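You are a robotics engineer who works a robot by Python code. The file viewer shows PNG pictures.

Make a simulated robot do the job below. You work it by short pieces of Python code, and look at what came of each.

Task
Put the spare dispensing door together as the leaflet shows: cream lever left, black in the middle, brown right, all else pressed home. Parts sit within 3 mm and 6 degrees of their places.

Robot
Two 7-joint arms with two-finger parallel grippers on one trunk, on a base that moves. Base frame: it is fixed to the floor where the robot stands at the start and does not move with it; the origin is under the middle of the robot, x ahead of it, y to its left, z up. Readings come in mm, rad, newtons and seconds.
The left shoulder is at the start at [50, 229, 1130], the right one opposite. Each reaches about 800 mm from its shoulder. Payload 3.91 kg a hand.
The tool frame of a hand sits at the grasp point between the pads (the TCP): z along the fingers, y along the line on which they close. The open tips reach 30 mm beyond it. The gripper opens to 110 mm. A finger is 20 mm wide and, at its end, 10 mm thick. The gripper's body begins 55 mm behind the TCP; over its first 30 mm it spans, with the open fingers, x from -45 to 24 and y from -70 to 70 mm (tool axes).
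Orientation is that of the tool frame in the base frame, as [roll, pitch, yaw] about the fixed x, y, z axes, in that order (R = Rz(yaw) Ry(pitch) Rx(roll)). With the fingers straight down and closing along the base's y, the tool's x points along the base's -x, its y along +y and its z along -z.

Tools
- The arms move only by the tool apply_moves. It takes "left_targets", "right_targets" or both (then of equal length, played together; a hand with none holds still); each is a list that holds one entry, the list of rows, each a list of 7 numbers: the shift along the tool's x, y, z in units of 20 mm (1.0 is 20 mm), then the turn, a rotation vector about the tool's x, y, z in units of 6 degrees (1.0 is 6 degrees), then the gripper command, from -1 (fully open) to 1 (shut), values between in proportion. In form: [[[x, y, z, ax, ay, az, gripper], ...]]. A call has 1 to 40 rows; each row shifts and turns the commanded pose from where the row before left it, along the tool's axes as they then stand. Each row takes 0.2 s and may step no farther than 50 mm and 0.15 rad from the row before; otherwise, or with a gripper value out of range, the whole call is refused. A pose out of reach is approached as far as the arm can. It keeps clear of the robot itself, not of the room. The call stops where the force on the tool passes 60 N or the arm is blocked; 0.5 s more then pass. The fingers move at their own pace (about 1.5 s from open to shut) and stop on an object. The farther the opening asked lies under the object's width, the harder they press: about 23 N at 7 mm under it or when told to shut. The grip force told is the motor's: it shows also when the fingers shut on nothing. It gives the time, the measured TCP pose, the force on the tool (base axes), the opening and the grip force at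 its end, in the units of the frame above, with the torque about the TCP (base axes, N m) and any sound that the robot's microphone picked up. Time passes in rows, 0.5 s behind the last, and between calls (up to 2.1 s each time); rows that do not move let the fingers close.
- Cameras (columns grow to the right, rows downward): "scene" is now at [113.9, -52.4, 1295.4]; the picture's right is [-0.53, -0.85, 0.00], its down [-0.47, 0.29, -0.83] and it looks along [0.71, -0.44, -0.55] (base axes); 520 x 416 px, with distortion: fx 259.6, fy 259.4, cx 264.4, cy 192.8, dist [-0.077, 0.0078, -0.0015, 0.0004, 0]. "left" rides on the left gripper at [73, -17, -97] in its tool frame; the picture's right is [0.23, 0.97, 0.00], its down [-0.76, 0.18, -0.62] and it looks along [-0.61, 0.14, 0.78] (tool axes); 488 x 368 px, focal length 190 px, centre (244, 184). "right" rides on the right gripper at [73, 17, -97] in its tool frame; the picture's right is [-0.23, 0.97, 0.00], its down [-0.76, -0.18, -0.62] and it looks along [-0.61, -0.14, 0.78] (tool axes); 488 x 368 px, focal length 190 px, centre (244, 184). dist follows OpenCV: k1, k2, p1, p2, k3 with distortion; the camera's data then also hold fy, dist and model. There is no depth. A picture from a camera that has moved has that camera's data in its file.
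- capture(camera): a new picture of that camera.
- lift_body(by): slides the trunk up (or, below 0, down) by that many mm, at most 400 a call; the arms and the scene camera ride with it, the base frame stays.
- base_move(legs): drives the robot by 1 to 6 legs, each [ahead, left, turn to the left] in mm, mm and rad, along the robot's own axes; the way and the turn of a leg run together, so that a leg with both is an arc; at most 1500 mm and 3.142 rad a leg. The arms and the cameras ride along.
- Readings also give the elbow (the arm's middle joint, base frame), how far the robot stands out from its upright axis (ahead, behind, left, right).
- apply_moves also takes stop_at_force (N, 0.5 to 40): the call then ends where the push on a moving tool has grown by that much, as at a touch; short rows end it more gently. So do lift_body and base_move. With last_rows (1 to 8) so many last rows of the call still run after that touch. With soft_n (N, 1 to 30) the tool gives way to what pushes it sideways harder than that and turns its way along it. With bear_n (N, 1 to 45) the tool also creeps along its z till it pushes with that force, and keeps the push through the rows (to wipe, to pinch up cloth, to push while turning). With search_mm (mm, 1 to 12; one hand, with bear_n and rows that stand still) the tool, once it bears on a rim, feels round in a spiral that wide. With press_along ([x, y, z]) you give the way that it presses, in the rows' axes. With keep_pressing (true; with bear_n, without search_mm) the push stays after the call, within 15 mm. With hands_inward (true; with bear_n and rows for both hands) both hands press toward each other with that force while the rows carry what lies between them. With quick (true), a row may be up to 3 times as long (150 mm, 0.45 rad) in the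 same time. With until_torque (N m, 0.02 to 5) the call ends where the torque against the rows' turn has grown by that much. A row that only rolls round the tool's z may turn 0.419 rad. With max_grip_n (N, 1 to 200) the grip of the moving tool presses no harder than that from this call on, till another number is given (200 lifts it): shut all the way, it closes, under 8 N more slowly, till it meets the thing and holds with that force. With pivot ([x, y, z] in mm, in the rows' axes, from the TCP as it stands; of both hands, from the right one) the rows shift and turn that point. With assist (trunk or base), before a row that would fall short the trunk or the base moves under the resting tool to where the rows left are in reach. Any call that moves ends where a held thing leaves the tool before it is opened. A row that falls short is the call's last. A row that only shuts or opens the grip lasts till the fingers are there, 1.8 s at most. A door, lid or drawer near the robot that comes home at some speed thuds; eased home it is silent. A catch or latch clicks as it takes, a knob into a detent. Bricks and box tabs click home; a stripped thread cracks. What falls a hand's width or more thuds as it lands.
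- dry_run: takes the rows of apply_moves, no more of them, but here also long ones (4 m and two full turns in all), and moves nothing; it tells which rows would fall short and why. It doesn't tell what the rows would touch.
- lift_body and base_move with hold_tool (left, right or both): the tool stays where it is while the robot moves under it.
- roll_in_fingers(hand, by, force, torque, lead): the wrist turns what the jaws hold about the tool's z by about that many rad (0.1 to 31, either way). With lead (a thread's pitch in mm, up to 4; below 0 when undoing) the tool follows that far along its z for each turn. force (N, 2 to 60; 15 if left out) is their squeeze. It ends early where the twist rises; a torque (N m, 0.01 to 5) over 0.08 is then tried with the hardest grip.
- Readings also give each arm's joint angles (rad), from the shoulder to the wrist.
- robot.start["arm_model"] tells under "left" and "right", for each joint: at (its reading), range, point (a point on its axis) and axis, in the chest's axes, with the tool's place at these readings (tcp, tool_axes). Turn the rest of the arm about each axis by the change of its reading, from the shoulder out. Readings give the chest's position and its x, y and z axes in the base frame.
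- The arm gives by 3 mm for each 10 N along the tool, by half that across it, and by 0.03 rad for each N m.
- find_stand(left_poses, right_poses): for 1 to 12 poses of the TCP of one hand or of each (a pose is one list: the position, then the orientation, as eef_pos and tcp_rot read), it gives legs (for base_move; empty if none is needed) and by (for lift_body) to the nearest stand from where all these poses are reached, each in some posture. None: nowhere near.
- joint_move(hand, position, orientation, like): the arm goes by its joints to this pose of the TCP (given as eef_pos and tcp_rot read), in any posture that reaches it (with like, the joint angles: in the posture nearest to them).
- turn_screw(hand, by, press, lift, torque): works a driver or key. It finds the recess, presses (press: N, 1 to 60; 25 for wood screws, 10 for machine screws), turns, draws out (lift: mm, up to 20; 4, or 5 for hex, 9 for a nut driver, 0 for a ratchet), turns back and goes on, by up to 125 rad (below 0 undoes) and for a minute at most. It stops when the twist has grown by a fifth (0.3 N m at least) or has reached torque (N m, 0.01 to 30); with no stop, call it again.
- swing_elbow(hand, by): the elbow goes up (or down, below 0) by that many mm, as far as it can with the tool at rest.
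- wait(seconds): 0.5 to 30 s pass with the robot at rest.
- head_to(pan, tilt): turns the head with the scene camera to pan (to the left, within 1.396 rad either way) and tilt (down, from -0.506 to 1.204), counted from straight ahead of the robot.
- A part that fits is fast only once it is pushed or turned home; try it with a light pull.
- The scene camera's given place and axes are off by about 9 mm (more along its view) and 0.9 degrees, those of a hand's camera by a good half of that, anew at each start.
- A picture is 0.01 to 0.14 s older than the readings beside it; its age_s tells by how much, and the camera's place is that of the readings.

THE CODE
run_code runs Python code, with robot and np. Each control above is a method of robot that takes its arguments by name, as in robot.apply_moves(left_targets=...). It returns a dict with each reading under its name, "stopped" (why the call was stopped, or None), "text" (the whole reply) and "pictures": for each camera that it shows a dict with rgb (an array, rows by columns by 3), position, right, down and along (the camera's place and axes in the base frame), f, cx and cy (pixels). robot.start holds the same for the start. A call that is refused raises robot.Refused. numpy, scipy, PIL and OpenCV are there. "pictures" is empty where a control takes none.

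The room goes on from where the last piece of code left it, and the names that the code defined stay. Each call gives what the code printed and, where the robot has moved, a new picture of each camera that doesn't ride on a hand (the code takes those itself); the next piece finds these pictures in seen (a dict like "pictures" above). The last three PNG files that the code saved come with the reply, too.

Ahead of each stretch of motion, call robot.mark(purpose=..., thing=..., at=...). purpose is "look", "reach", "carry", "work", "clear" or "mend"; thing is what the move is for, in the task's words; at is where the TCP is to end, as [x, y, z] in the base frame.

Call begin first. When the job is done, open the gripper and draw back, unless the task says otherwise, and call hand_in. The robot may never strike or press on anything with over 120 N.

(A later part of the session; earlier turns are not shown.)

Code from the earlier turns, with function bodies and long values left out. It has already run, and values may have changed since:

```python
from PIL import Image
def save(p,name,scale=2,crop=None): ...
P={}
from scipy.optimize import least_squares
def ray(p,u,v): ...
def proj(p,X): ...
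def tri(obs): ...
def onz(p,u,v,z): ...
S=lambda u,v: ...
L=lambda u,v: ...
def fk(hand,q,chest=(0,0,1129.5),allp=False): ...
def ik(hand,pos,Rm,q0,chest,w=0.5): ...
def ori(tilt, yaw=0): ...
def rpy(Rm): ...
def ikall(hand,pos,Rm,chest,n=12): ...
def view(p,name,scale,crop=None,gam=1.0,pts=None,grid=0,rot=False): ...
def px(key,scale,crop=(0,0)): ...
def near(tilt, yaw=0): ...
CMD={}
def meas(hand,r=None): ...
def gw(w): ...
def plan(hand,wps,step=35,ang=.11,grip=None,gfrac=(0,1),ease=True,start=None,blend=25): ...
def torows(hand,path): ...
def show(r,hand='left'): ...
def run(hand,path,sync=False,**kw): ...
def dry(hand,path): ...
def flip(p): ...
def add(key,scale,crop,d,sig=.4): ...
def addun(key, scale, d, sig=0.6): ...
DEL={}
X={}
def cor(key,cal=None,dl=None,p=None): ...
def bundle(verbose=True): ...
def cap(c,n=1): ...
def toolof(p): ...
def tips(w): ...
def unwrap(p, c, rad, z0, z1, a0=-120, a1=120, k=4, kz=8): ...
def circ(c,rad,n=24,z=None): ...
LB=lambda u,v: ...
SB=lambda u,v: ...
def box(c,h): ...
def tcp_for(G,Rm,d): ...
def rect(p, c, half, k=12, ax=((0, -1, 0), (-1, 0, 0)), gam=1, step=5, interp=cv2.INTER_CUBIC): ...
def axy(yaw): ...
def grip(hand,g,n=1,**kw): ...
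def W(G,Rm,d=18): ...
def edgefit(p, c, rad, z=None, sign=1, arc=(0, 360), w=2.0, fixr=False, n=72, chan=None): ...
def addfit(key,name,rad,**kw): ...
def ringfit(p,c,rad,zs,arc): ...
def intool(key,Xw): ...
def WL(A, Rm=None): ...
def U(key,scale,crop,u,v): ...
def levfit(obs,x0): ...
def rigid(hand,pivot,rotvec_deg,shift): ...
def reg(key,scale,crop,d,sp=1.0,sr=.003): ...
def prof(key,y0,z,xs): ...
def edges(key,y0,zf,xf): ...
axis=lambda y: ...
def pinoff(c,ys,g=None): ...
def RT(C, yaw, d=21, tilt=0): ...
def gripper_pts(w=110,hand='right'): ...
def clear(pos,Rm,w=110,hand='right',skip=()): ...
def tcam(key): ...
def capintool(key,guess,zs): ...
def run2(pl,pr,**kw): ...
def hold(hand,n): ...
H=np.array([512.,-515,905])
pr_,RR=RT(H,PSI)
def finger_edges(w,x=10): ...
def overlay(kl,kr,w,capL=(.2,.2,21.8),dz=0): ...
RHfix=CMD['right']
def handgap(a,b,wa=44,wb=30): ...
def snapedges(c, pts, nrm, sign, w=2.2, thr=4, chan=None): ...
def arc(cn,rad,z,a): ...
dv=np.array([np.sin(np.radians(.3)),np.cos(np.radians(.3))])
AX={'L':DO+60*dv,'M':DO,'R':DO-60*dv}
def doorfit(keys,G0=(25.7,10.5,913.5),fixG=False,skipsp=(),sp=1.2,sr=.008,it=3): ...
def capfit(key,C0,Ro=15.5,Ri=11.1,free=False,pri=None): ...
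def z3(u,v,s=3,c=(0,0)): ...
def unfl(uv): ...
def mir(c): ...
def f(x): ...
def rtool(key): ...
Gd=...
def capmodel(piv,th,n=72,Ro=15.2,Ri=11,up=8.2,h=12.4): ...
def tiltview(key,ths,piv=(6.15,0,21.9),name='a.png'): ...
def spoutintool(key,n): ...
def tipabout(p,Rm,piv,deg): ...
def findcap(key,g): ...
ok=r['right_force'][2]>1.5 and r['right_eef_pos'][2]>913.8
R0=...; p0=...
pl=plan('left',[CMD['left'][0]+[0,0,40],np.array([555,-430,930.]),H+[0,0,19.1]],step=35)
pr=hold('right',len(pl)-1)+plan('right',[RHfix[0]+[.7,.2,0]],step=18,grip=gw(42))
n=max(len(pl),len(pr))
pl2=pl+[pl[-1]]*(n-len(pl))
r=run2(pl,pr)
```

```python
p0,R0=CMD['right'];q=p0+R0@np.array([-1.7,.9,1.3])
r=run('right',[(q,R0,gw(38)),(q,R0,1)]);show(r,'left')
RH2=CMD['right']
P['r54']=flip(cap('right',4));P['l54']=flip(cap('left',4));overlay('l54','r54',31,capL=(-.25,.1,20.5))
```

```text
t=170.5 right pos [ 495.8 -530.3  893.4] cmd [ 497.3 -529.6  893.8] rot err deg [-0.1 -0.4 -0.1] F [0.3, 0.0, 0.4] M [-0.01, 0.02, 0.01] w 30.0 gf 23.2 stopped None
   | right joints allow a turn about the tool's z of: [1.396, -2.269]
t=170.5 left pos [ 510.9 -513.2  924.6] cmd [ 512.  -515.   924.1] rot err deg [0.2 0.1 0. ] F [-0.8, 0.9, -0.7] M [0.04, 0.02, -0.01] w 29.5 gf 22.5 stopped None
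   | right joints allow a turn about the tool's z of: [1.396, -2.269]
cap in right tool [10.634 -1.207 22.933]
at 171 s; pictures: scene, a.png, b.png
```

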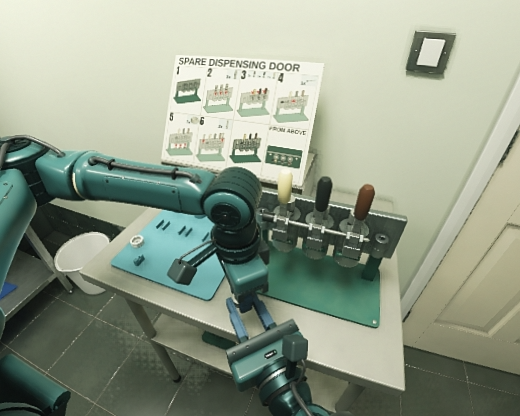

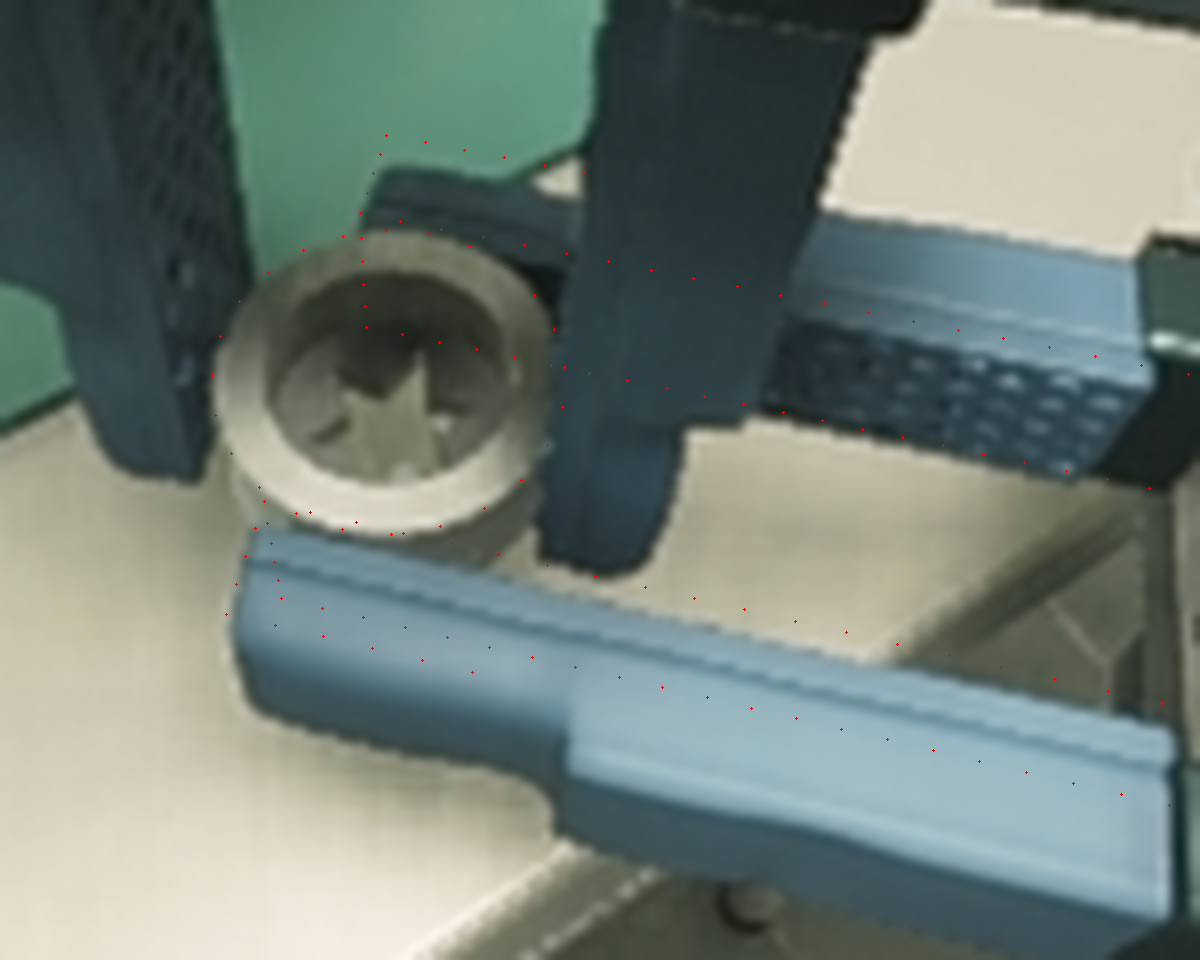

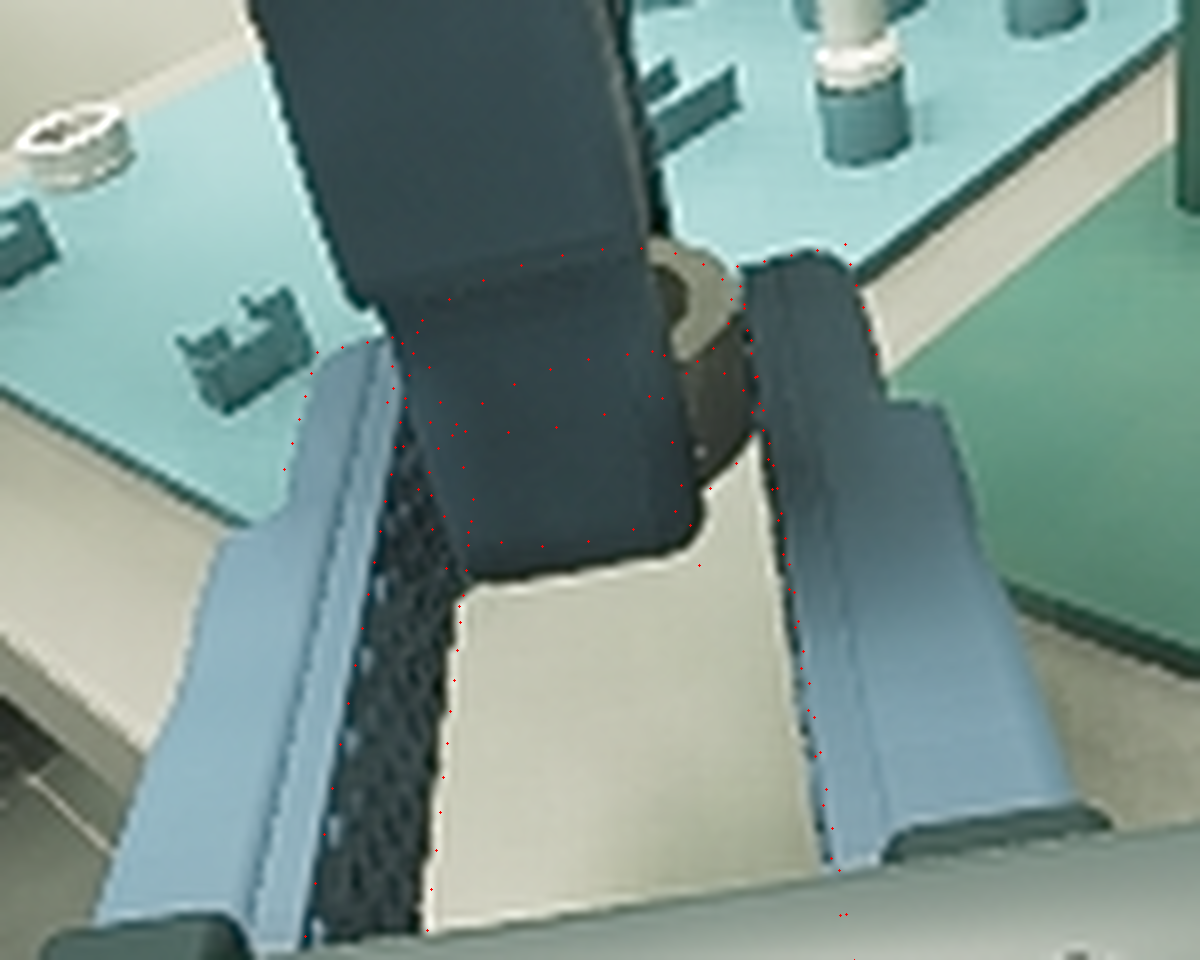

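```python
robot.mark(purpose='clear',thing='cap',at=[605,-190,905])
r=grip('left',gw(44));show(r,'right')
P['l55']=flip(cap('left',4))
pl=plan('left',[CMD['left'][0]+[0,0,34],np.array([540,-420,960.]),np.r_[605.5,-191.5,905.]],step=35)
R18=ori(0,18);T=(np.array([621.2,-619.6,893.]),R18)
pr=hold('right',3)+plan('right',[(T[0]-45*R18[:,2],R18),T],step=18,ang=.08,blend=15)
n=max(len(pl),len(pr));pl=pl+[pl[-1]]*(n-len(pl));pr=pr+[pr[-1]]*(n-len(pr))
print([handgap(a,b) for a,b in zip(pl,pr)],[clear(q,Q,30)[0] for q,Q,g in pr])
capL=np.r_[AX['L'],915.];print('to first cap',min(np.linalg.norm((q+gripper_pts(30)@Q.T-capL)[:,:2],axis=1).min() for q,Q,g in pr))
robot.mark(purpose='carry',thing='cap',at=[float(a) for a in T[0].round()])
r=run2(pl,pr)
P['r56']=flip(cap('right',4));P['l56']=flip(cap('left',4))
c=flip(cor('r56'));view(c,'a.png',2.5);view(c,'b.png',9,(175,90,305,210),gam=.7)
cl=tcam('l55');view(cl,'c.png',12,(205,175,305,270),gam=.7,grid=10)
```

```text
t=171.1 left pos [ 510.9 -513.3  924.6] cmd [ 512.  -515.   924.1] rot err deg [0.2 0.1 0. ] F [1.0, -0.7, -0.1] M [0.0, -0.03, 0.0] w 43.7 gf 0.0 stopped None
   | left joints allow a turn about the tool's z of: [3.491, -2.269]
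t=171.1 right pos [ 495.4 -530.3  893.1] cmd [ 497.3 -529.6  893.8] rot err deg [-0.1 -0.4 -0.1] F [0.0, 1.5, -0.2] M [0.0, 0.01, -0.01] w 30.0 gf 22.8 stopped None
   | left joints allow a turn about the tool's z of: [3.491, -2.269]
[11, 20, 26, 36, 70, 112, 142, 175, 213, 254, 290, 309, 311, 305, 303] [29.8, 29.8, 29.8, 29.8, 29.7, 29.6, 29.5, 29.4, 29.3, 26.3, 21.1, 20.0, 20.0, 20.0, 20.0]
to first cap 33.788162115141624
t=174.6 left pos [ 604.9 -187.6  907.4] cmd [ 605.5 -191.5  905. ] rot err deg [0.2 0.1 0. ] F [0.7, 0.1, -0.4] M [-0.02, -0.02, 0.02] w 43.7 gf 0.0 stopped None
   | left joints allow a turn about the tool's z of: [2.443, -3.491]
   | right joints allow a turn about the tool's z of: [2.094, -2.443]
t=174.6 right pos [ 620.  -619.9  893.9] cmd [ 621.2 -619.6  893. ] rot err deg [ 0.1 -0.4  0. ] F [-0.4, -0.6, 0.6] M [0.01, 0.01, -0.01] w 30.0 gf 23.1 stopped None
   | left joints allow a turn about the tool's z of: [2.443, -3.491]
   | right joints allow a turn about the tool's z of: [2.094, -2.443]
at 175 s; pictures: scene, a.png, b.png, c.png
```

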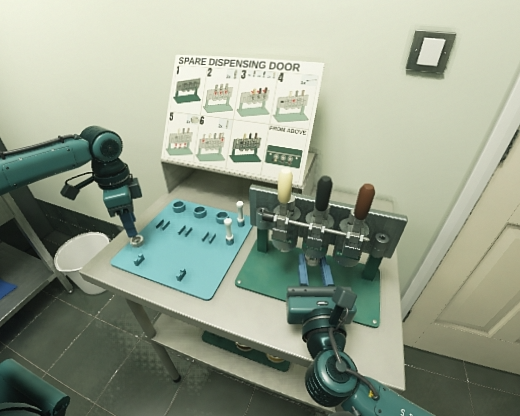

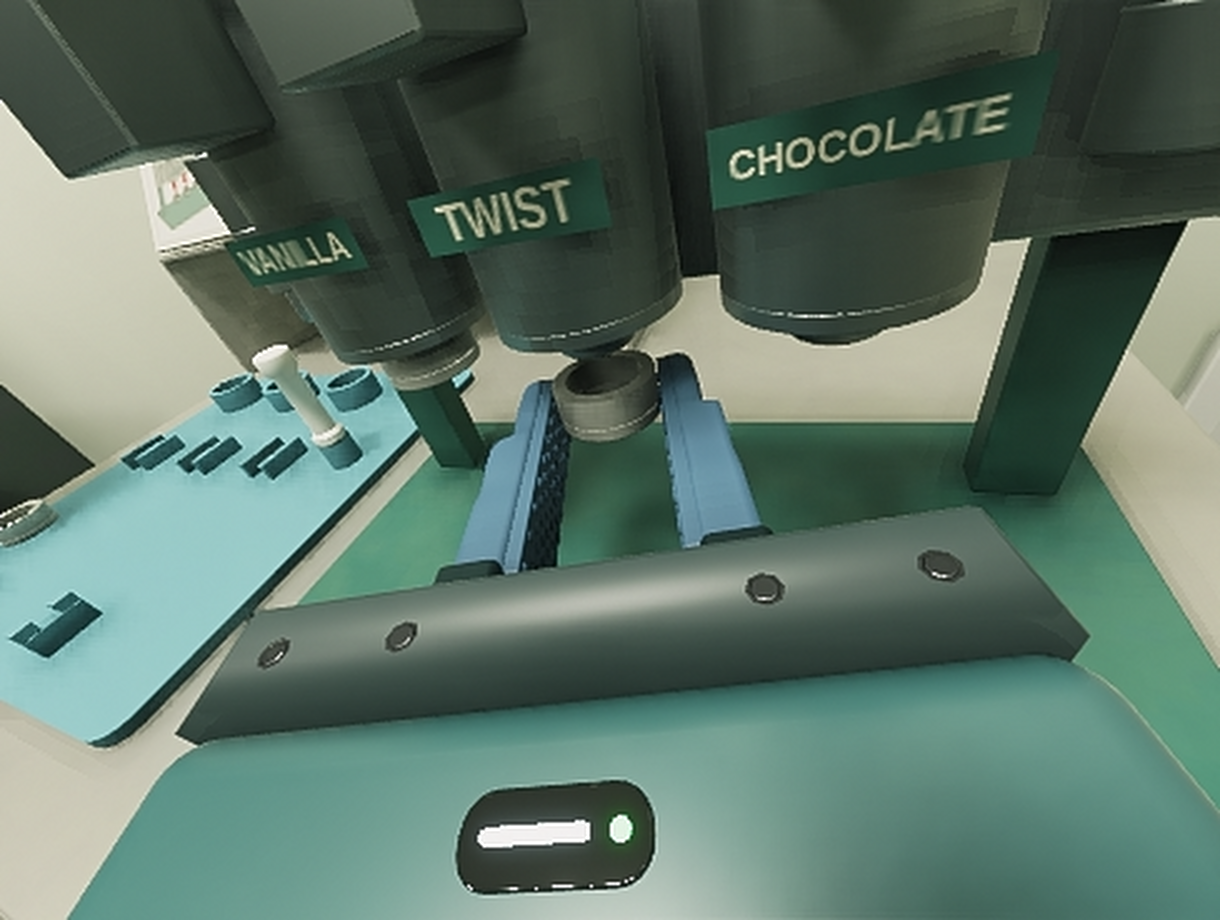

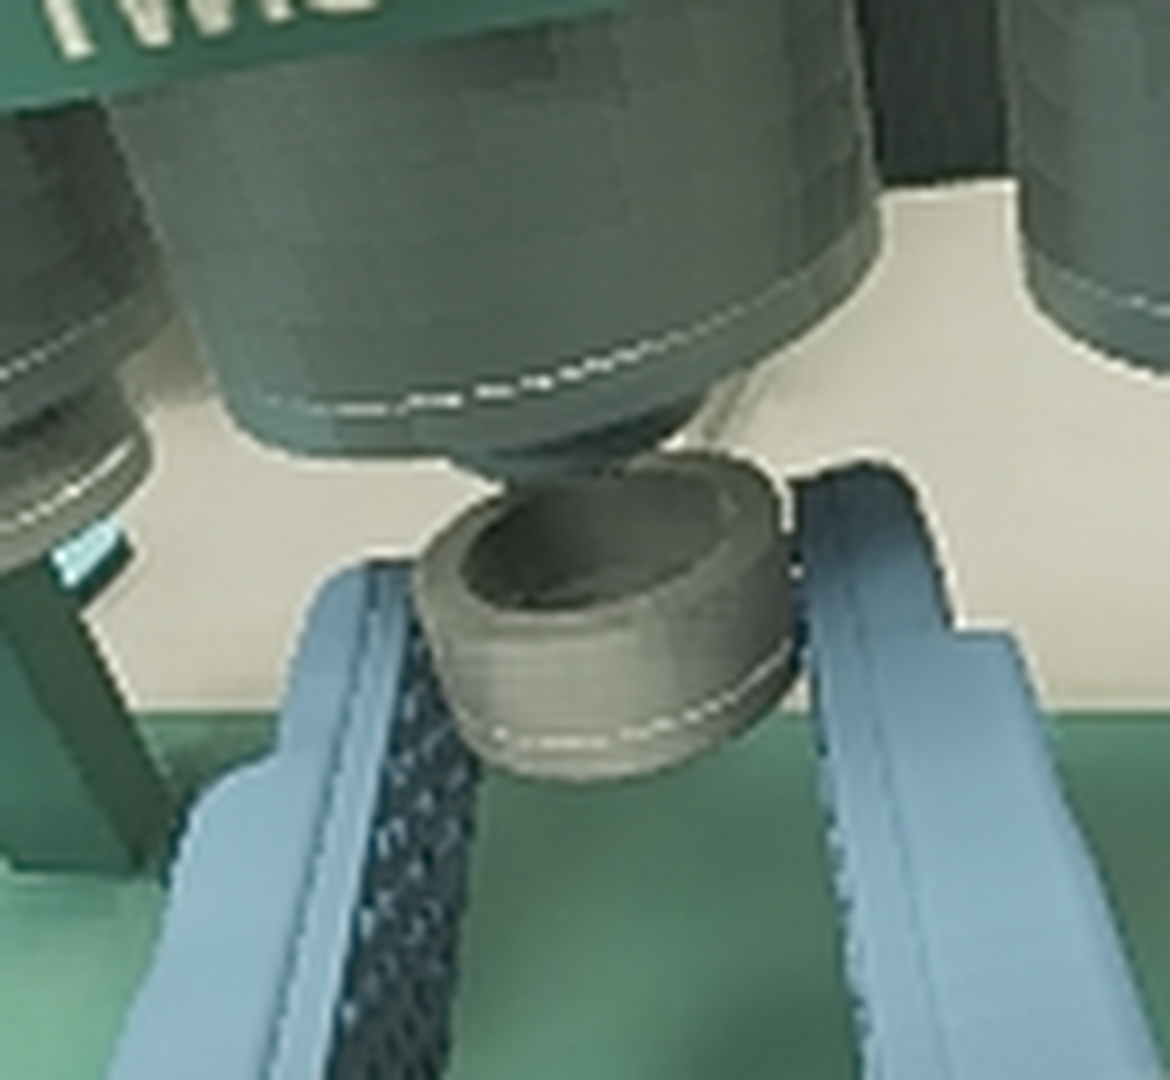

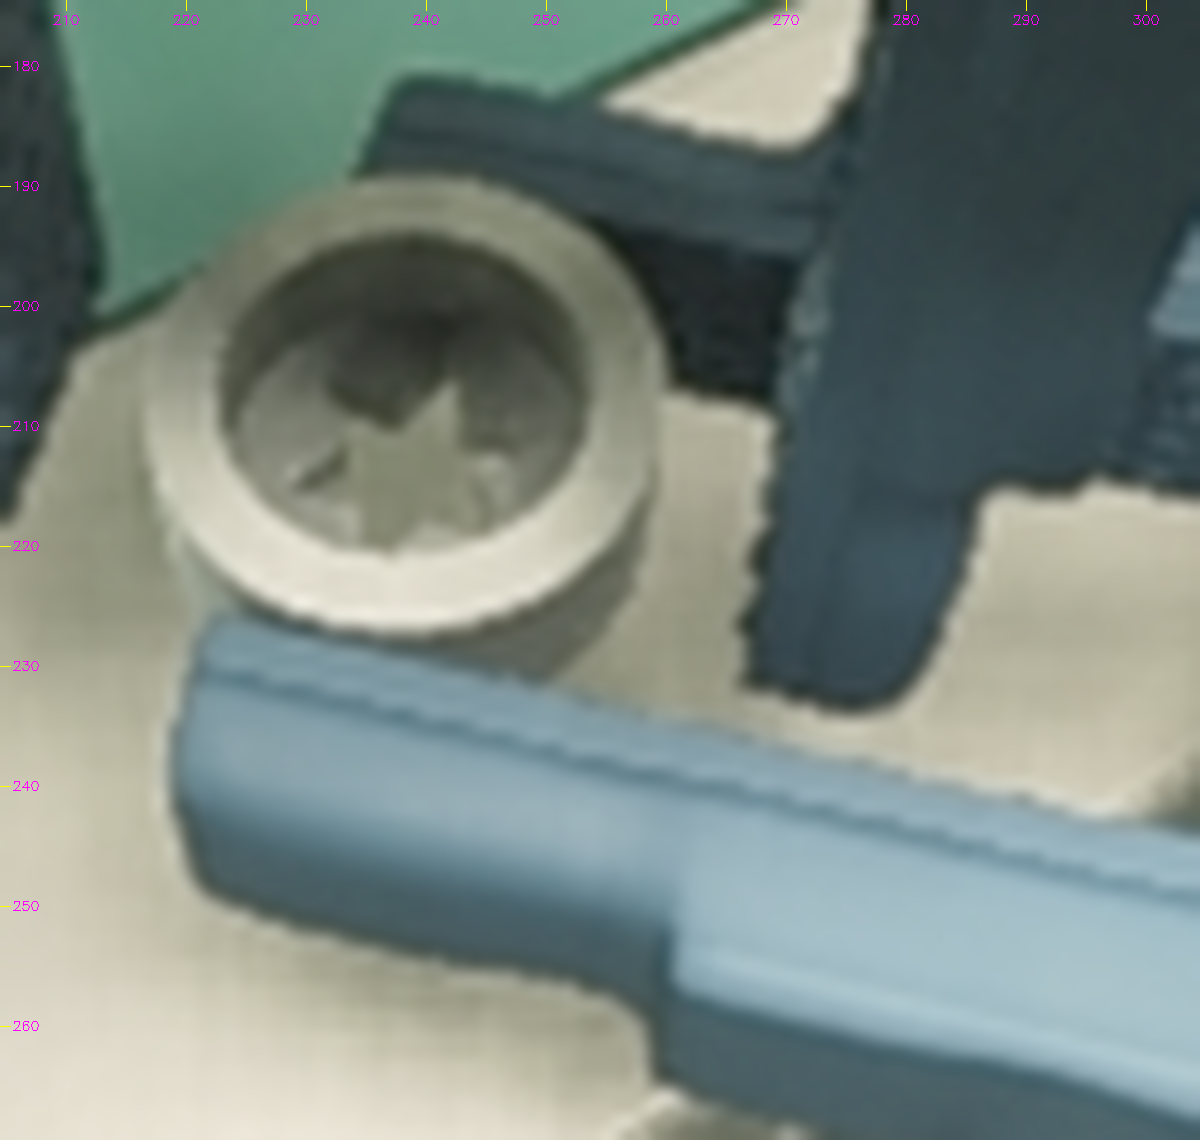

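```python
def fitpic(key,n,skip):
    DEL[key]=np.zeros(6);print('picture pose',rtool(key)[0].round(1))
    g,obs=doorfit([key],G0=tuple(Gd),fixG=True,skipsp=[(key,m) for m in skip],sr=.004,it=4)
    tp,tR=rtool(key);s=tR.T@(np.r_[AX[n],Gd[2]]-tp);print('tool by picture',tp.round(1),'spout in tool',s.round(2))
    for Ro in (15.0,15.25):
        x,E=capfit(key,tp+tR@np.array([13,0,22]),Ro);print(Ro,x[3:].round(2),'cap in tool',(tR.T@(x[:3]-tp)).round(2))
    c=flip(cor(key));pts=np.concatenate([np.r_[circ(np.r_[AX[m],923],Gd[0],48),circ(np.r_[AX[m],Gd[2]],Gd[1])] for m in AX])
    return view(c,None,4,(110,10,440,190),pts=proj(c,pts),gam=.7,grid=20)
a=fitpic('r47','L',['L']);b=fitpic('r56','M',['L','M'])
Image.fromarray(a).save('a.png');Image.fromarray(b).save('b.png')
```

```text
picture pose [ 624.9 -560.4  890.3]
G [ 24.77  10.14 913.34] n 96 rms px 0.14
r47 [ 0.14  0.61 -1.43] [-0.04 -0.02  0.07]
tool by picture [ 625.  -559.7  888.9] spout in tool [24.51 -0.5  20.58]
15.0 [12.43 15.   10.81] cap in tool [14.73  0.06 21.17]
15.25 [12.63 15.25 10.98] cap in tool [13.74 -0.21 23.1 ]
picture pose [ 621.2 -619.6  892.5]
G [ 24.77  10.14 913.34] n 97 rms px 0.09
r56 [-0.83 -0.72 -0.95] [ 0.21 -0.04  0.15]
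tool by picture [ 620.3 -619.8  891.8] spout in tool [21.32  0.76 24.97]
15.0 [12.6  15.   10.94] cap in tool [12.29 -0.04 22.38]
15.25 [12.82 15.25 11.13] cap in tool [11.22 -0.32 24.42]
at 175 s; pictures: a.png, b.png
```

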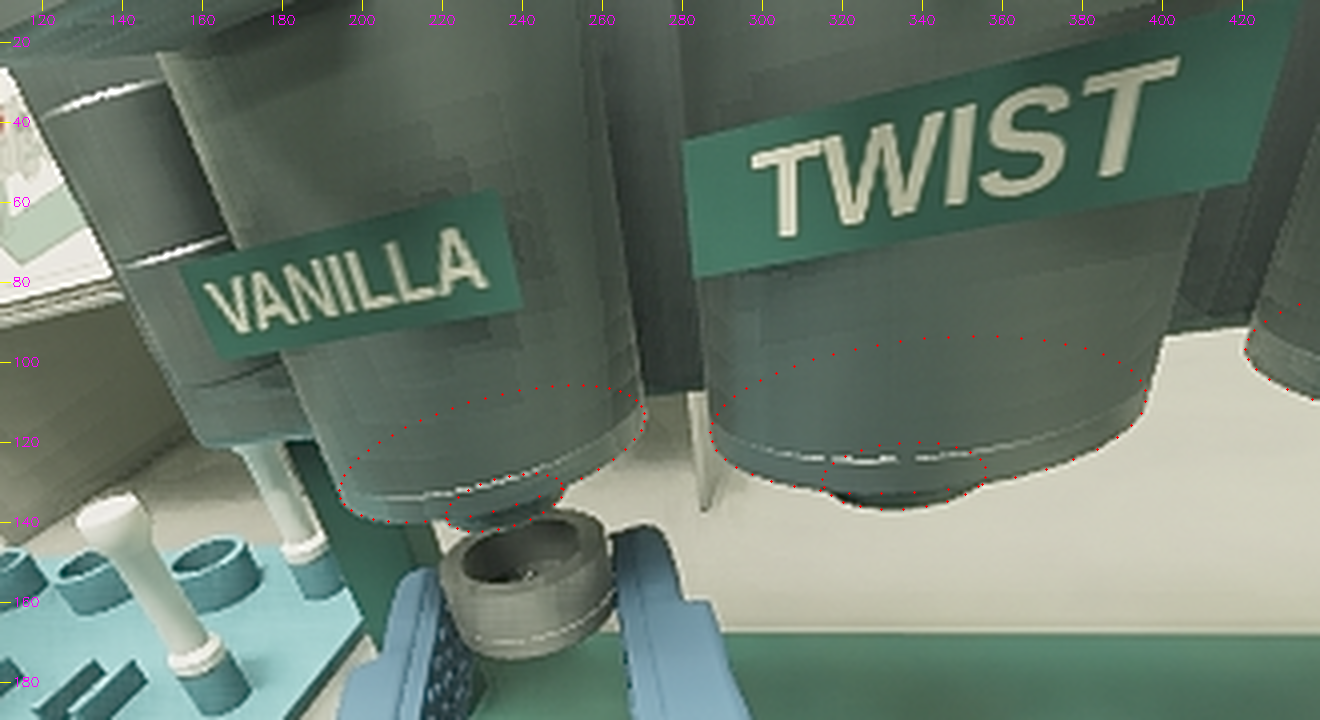

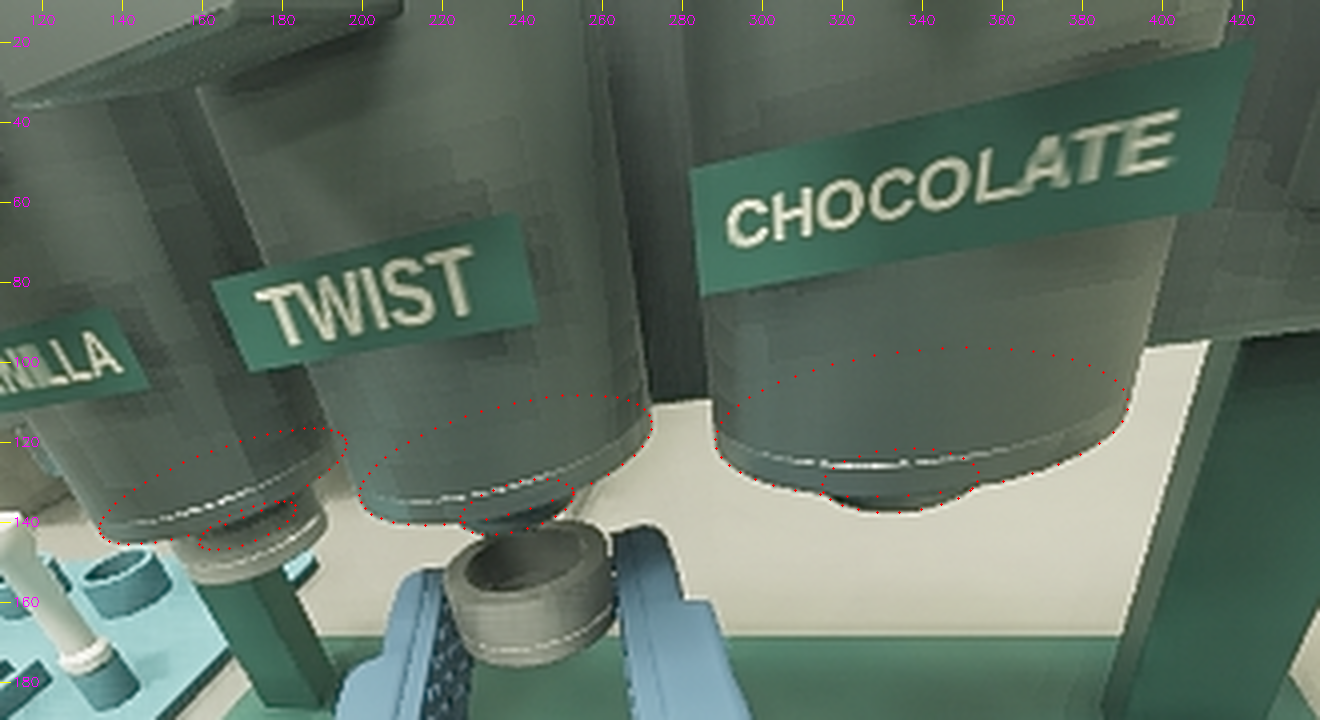

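```python
du=np.array([dv[1],-dv[0]])
def labpts(n,Lp,side,m=9,out=0):
    xl,a,z1,z2=Lp;t=np.linspace(.12,.88,m)
    if side=='T': y=-a+2*a*t;z=np.full(m,z2+out)
    if side=='B': y=-a+2*a*t;z=np.full(m,z1-out)
    if side=='L': y=np.full(m,a+out);z=z1+(z2-z1)*t
    if side=='R': y=np.full(m,-a-out);z=z1+(z2-z1)*t
    xy=AX[n]+xl*du+y[:,None]*dv;return np.c_[xy,z]
for nm,uv in (('TL',(213,283)),('TR',(516,213)),('BR',(537,321)),('BL',(252,372))):
    o,d=ray(flip(cor('r56')),*z3(*uv,4,(110,10)));print(nm,(o+d*(AX['M'][0]-25.6-o[0])/d[0]-np.r_[AX['M'],0]).round(1))
def doorfit2(keys,G0,Lp0,fix=False,nosp=(),sp=1.5,sr=.004,it=4,nob=()):
    x=np.r_[G0,Lp0,np.concatenate([DEL.get(k,np.zeros(6)) for k in keys])];g0=x[:7].copy()
    for itn in range(it):
        obs=[];w=3.5 if itn==0 else 2
        for i,k in enumerate(keys):
            c=flip(cor(k,None,x[7+6*i:13+6*i]));im=c['rgb'].astype(np.float32);chn=(im[...,1]-im[...,0])/(im[...,1]+im[...,0]+20)*400
            for nme,cn in AX.items():
                for sd in 'TBLR':
                    pts=labpts(nme,x[3:7],sd)
                    if ((pts-c['position'])@c['along']).min()<20: continue
                    e,n,ok=snapedges(c,pts,labpts(nme,x[3:7],sd,out=.5),-1,w=w,thr=10,chan=chn);obs.append((i,nme,sd,ok,e[ok],n[ok]))
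                if k in nob: continue
                a0=np.arctan2(*(c['position'][:2]-cn)[::-1])
                a=a0+np.radians(np.linspace(-80,80,41));e,n,ok=snapedges(c,arc(cn,x[0],923,a),arc(cn,x[0]+.5,922.5,a),1,w=w,thr=25)
                ok&=np.abs(np.sin(a-a0))*x[0]>(16.5 if (k,nme) in nosp else x[1]+.5)
                obs+=[(i,nme,'b',a[ok],e[ok],n[ok])]
                if (k,nme) in nosp: continue
                a=a0+np.radians(np.linspace(-45,45,15));e,n,ok=snapedges(c,arc(cn,x[1],x[2],a),arc(cn,x[1]+.5,x[2]-.5,a),1,w=w,thr=25)
                obs+=[(i,nme,'s',a[ok],e[ok],n[ok])]
        obs=[o for o in obs if len(o[4])]
        def f(x):
            cs=[]
            for i,k in enumerate(keys):
                c=cor(k,None,x[7+6*i:13+6*i]);c['rgb']=c['rgb'][:,:,:0];cs.append(flip(c))
            out=[]
            for i,nme,t,a,e,n in obs:
                pts=arc(AX[nme],x[0],923,a) if t=='b' else arc(AX[nme],x[1],x[2],a) if t=='s' else labpts(nme,x[3:7],t)[a]
                out.append(((proj(cs[i],pts)-e)*n).sum(1)/.3)
            return np.r_[np.concatenate(out),x[7:]/np.tile(np.r_[[sp]*3,[sr]*3],len(keys)),(x[:7]-g0)/(.01 if fix else 2)]
        s=least_squares(f,x,loss='soft_l1',x_scale='jac');x=s.x
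    m=sum(len(o[4]) for o in obs);print('G',x[:7].round(2),'n',m,'med px',(np.median(np.abs(s.fun[:m]))*.3).round(2))
    for i,k in enumerate(keys):
        DEL[k]=x[7+6*i:13+6*i];print(k,DEL[k][:3].round(2),np.degrees(DEL[k][3:]).round(2),'tool',rtool(k)[0].round(1),'n',sum(len(o[4]) for o in obs if o[0]==i))
    return x[:3],x[3:7],obs
```

```text
TL [-25.6  20.4 958.1]
TR [-25.6 -20.9 958.1]
BR [-25.6 -20.7 947.6]
BL [-25.6  20.5 947.3]
at 175 s; pictures: none, as the robot has not moved
```

```python
keys=['r42','r43','r47','r48','r50','r51','r52','r56']
for k in ('r43','r50','r51','r52'): DEL[k]=np.zeros(6)
nosp=[(k,'L') for k in ('r47','r48','r50','r51','r52','r56')]+[('r56','M')]+[(k,m) for k in ('r48','r50','r51') for m in 'MR']
Gd3,Lp,obs=doorfit2(keys,Gd,(-25.6,20.6,947.4,958.1),nosp=nosp,nob=('r50','r51'),it=5)
for k,n in (('r47','L'),('r48','L'),('r50','L'),('r51','L'),('r56','M')):
    tp,tR=rtool(k);print(k,'spout bottom in tool',(tR.T@(np.r_[AX[n],Gd3[2]]-tp)).round(2),' barrel bottom',(tR.T@(np.r_[AX[n],923]-tp)).round(2))
for k,nm in (('r51','a.png'),('r48','b.png'),('r52','c.png')):
    c=flip(cor(k));pts=np.concatenate([np.r_[circ(np.r_[AX[m],923],Gd3[0],48),np.concatenate([labpts(m,Lp,sd) for sd in 'TBLR'])] for m in AX]+[circ(np.r_[AX['L'],910],15.1,48)])
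    view(c,nm,4,(150,60,480,200) if k!='r52' else (280,0,488,110),pts=proj(c,pts),gam=.7)
```

```text
G [ 24.86   9.55 912.91 -25.53  21.21 947.35 958.31] n 1033 med px 0.19
r42 [ 2.3  -1.28 -0.23] [0.01 0.33 0.05] tool [ 442.3 -661.   929.1] n 220
r43 [ 0.45 -4.47 -0.71] [0.05 0.18 0.82] tool [ 465.6 -564.7  891.9] n 105
r47 [-0.2  -0.12 -1.5 ] [ 0.17 -0.1   0.4 ] tool [ 624.5 -559.7  889.1] n 146
r48 [ 0.01 -1.09 -0.53] [0.2  0.1  0.52] tool [ 623.3 -559.8  905.4] n 118
r50 [-1.52 -0.51 -0.01] [0.26 0.16 0.05] tool [ 621.6 -560.1  909.8] n 79
r51 [-0.42 -1.    0.1 ] [0.43 0.25 0.49] tool [ 620.9 -560.5  913.9] n 82
r52 [ 1.53 -0.18  0.53] [ 0.13  0.67 -0.08] tool [ 464.8 -562.2  895.1] n 100
r56 [-0.86 -1.19 -1.02] [ 0.27 -0.05  0.34] tool [ 620.1 -619.9  891.8] n 183
r47 spout bottom in tool [23.79 -0.24 21.1 ]  barrel bottom [33.89 -0.28 21.1 ]
r48 spout bottom in tool [ 7.6   0.06 22.2 ]  barrel bottom [17.7  -0.   22.15]
r50 spout bottom in tool [ 6.92  0.19 23.12]  barrel bottom [16.89  0.15 21.5 ]
r51 spout bottom in tool [ 3.26  0.21 24.58]  barrel bottom [13.21  0.14 22.85]
r56 spout bottom in tool [20.9   0.78 25.17]  barrel bottom [30.99  0.74 25.25]
at 175 s; pictures: a.png, b.png, c.png
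```

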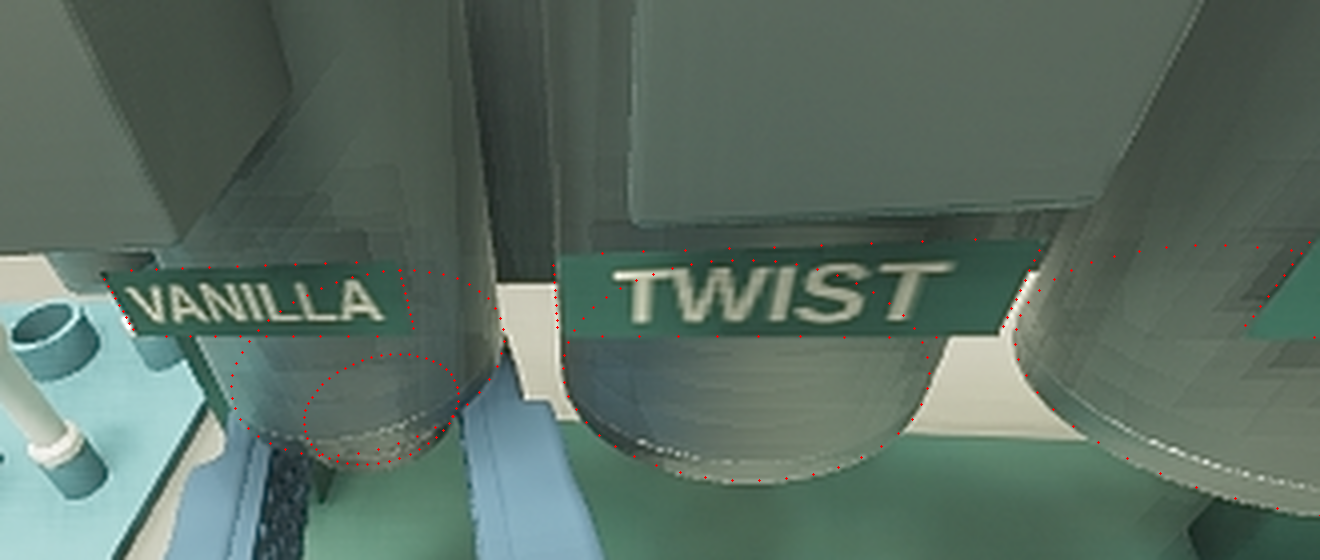

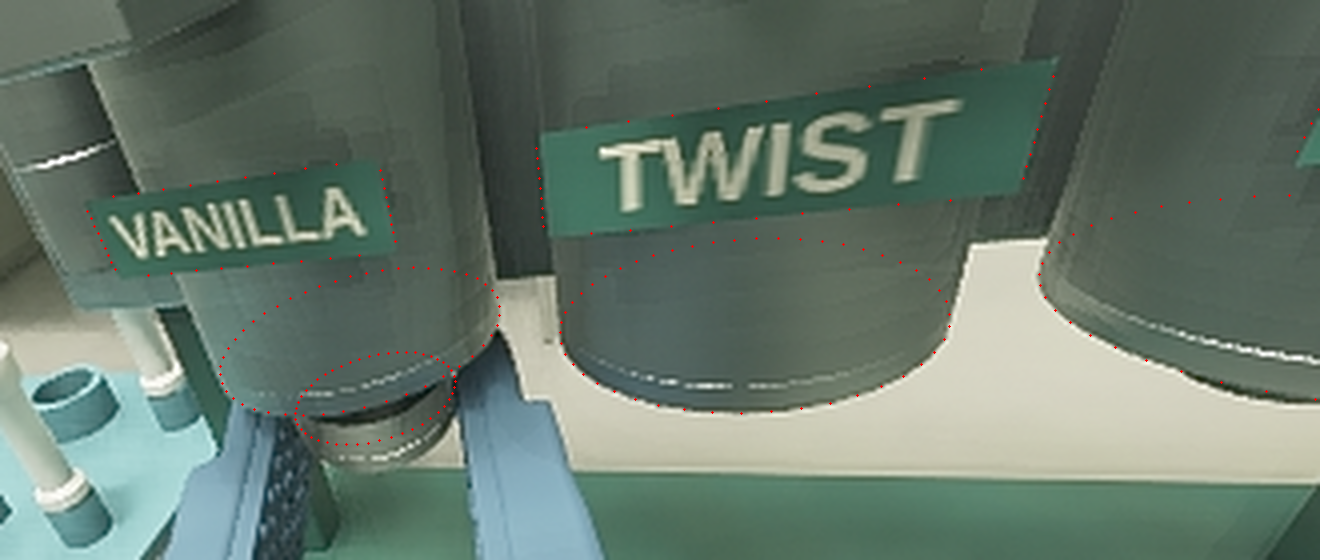

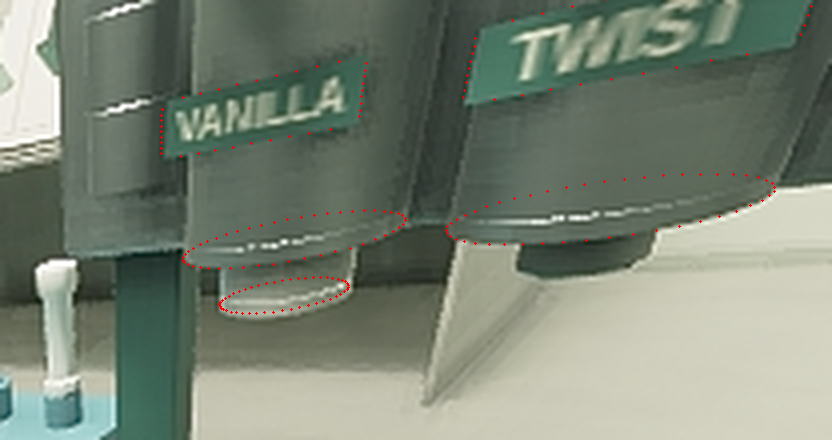

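```python
p0,R0=CMD['right']
a=p0+R0@np.array([7.5,1.1,.7])
path=[(p0+R0@np.array([3.5,1.1,.7]),R0,1),(a,R0,1)]+[(a+[0,0,1.2*i],R0,1) for i in range(1,8)]
robot.mark(purpose='work',thing='cap',at=[float(v) for v in (a+[0,0,12]).round()])
r=run('right',path,stop_at_force=3)
P['r57']=flip(cap('right',4));tiltview('r57',(0,5,10),piv=(3.9,0,22.1))
```

```text
t=176.8 right pos [ 621.7 -619.5  906.4] cmd [ 622.2 -620.4  908.9] rot err deg [ 0.1 -0.3  0.1] F [0.3, 0.0, -1.3] M [0.02, 0.04, -0.01] w 30.0 gf 23.2 stopped stopped in row 9 (right hand): the force on the tool changed by as much as was asked; the commanded pose now lies on the row's line, as far along as the tool got
   | right joints allow a turn about the tool's z of: [1.92, -2.443]
   | stopped in row 9 (right hand): the force on the tool changed by as much as was asked; the commanded pose now lies on the row's line, as far along as the tool got
at 177 s; pictures: scene, a.png
```

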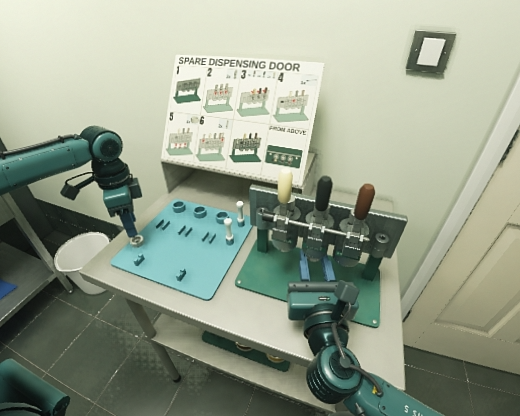

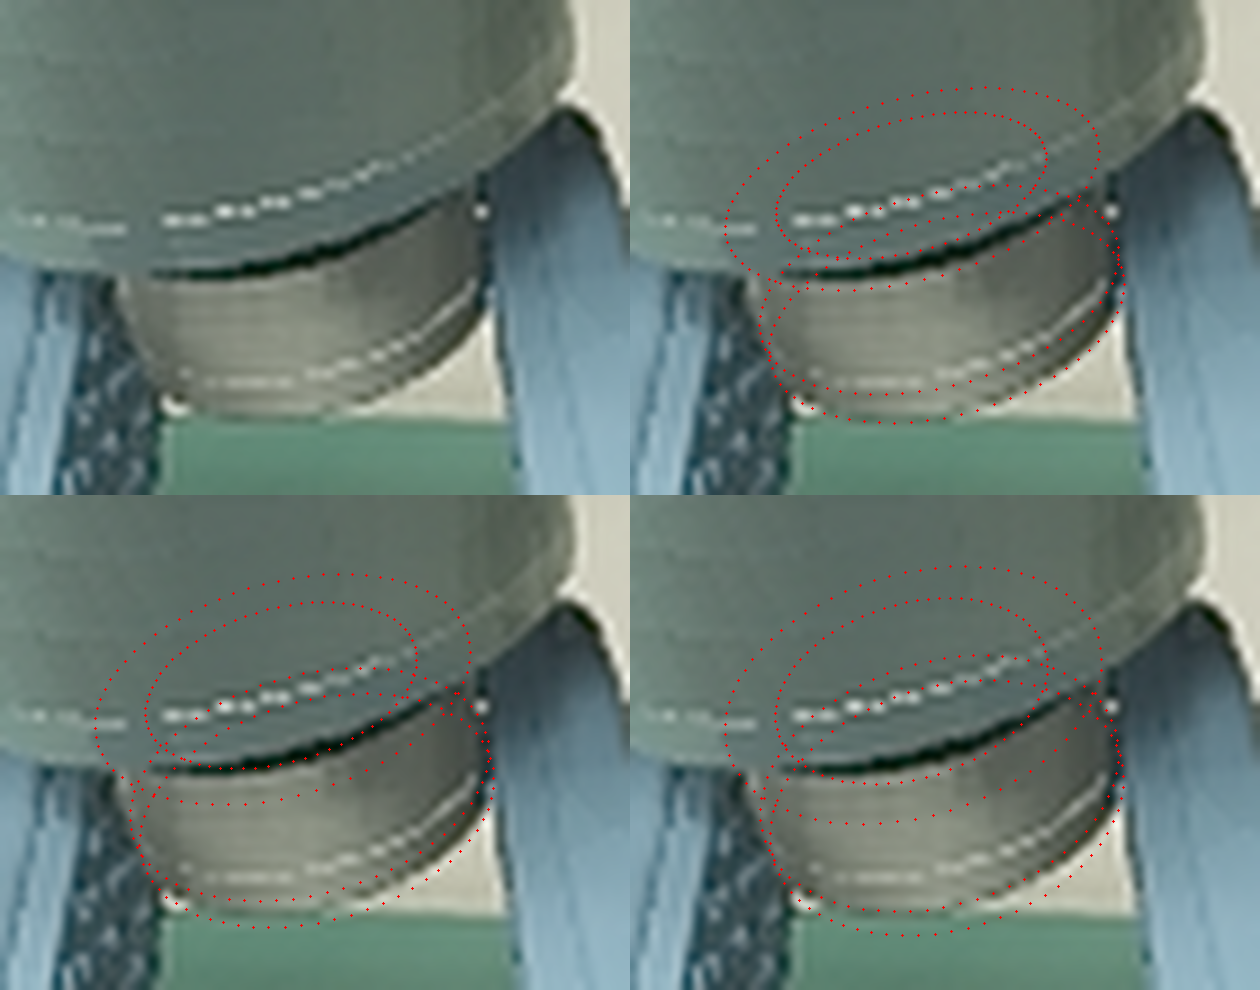

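```python
def spt(key,n,nosp=None):
    DEL[key]=np.zeros(6)
    doorfit2([key],Gd3,Lp,fix=True,nosp=[(key,m) for m in (nosp or 'LMR')],it=4)
    tp,tR=rtool(key);s=tR.T@(np.r_[AX[n],Gd3[2]]-tp);print(key,'spout bottom in tool',s.round(2),'barrel bottom',(tR.T@(np.r_[AX[n],923]-tp)).round(2));return s
spt('r57','M')
def pair(k1,k2,crop=(215,135,275,185),s=11,name='a.png'):
    a=view(flip(P[k1]),None,s,crop,gam=.6,grid=5);b=view(flip(P[k2]),None,s,crop,gam=.6,grid=5)
    m=a.copy();m[...,0]=a.mean(2);m[...,1]=b.mean(2);m[...,2]=b.mean(2)
    Image.fromarray(np.vstack([np.hstack([a,b]),np.hstack([m,m*0])])).save(name)
pair('r56','r57')
```

```text
G [ 24.86   9.55 912.91 -25.53  21.22 947.35 958.31] n 145 med px 0.19
r57 [-0.94 -1.01 -0.94] [0.2  0.02 0.33] tool [ 620.8 -620.8  904.4] n 145
r57 spout bottom in tool [ 8.33 -0.23 24.65] barrel bottom [18.42 -0.28 24.73]
at 177 s; pictures: a.png
```

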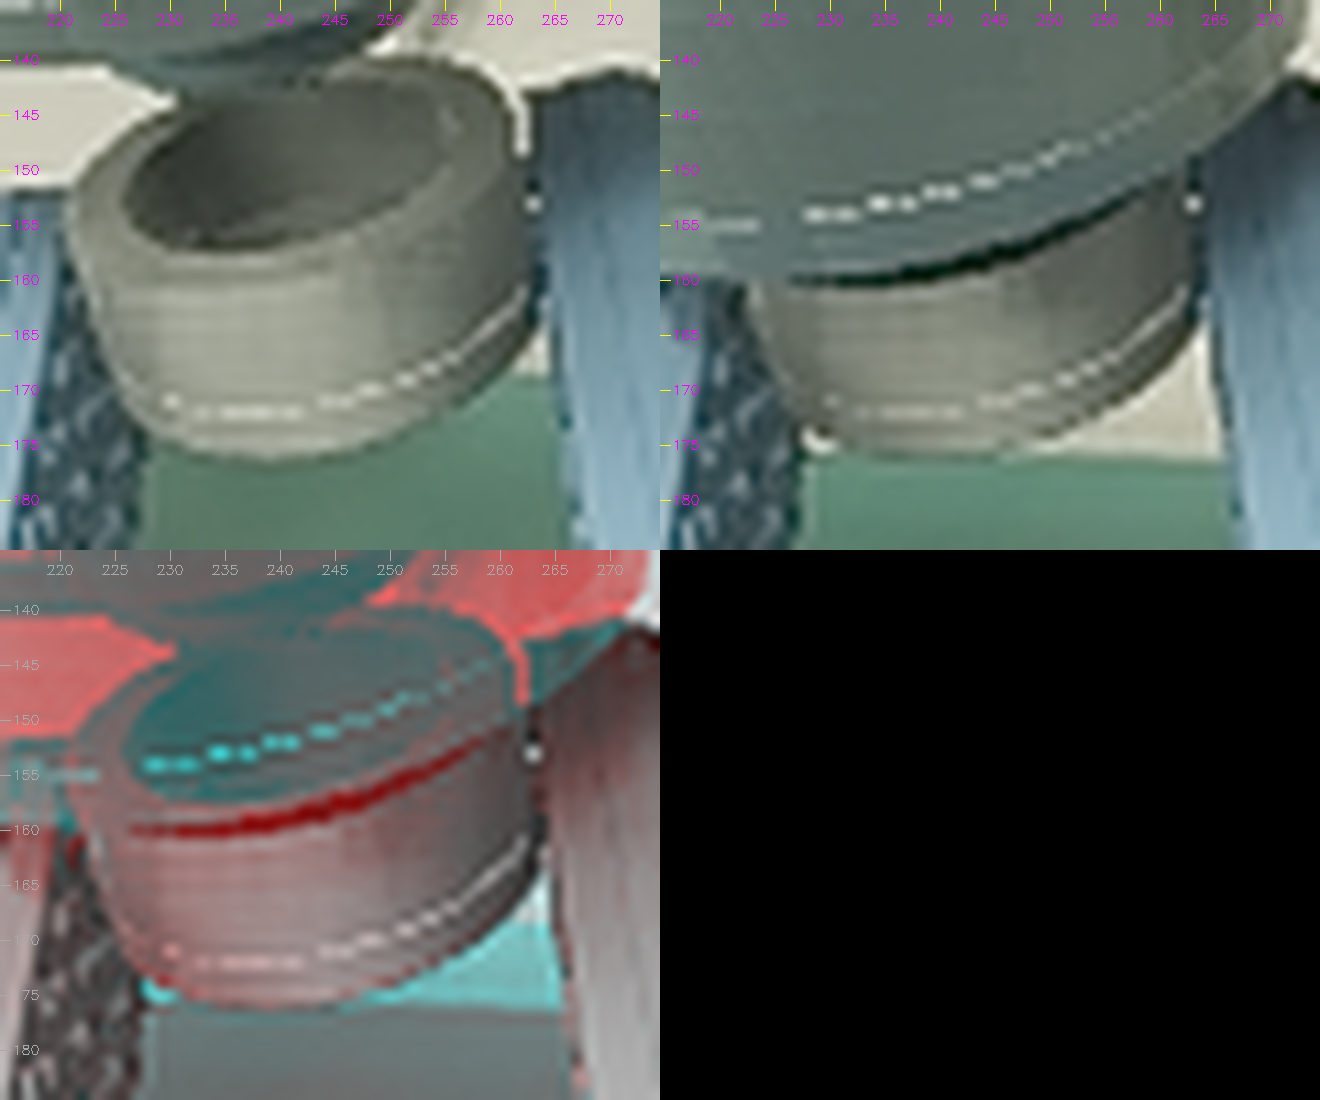

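```python
p0,R0=CMD['right']
r=run('right',[(p0+[0,0,1.0*i],R0,1) for i in range(1,9)],stop_at_force=5)
P['r58']=flip(cap('right',4));spt('r58','M');pair('r57','r58')
```

```text
t=178.3 right pos [ 620.2 -620.1  907.7] cmd [ 621.7 -619.5  914.4] rot err deg [ 0.  -0.1  0.1] F [0.5, 0.3, -0.2] M [-0.02, -0.01, -0.02] w 30.0 gf 22.8 stopped stopped in row 5 (right hand): the force on the tool changed by as much as was asked; the commanded pose now lies on the row's line, as far along as the tool got
   | right joints allow a turn about the tool's z of: [1.92, -2.443]
   | stopped in row 5 (right hand): the force on the tool changed by as much as was asked; the commanded pose now lies on the row's line, as far along as the tool got
G [ 24.86   9.55 912.91 -25.53  21.22 947.35 958.31] n 148 med px 0.19
r58 [-1.15 -1.51 -0.36] [0.22 0.22 0.41] tool [ 620.8 -620.9  905.4] n 148
r58 spout bottom in tool [ 7.4  -0.24 24.66] barrel bottom [17.49 -0.29 24.72]
at 178 s; pictures: scene, a.png
```

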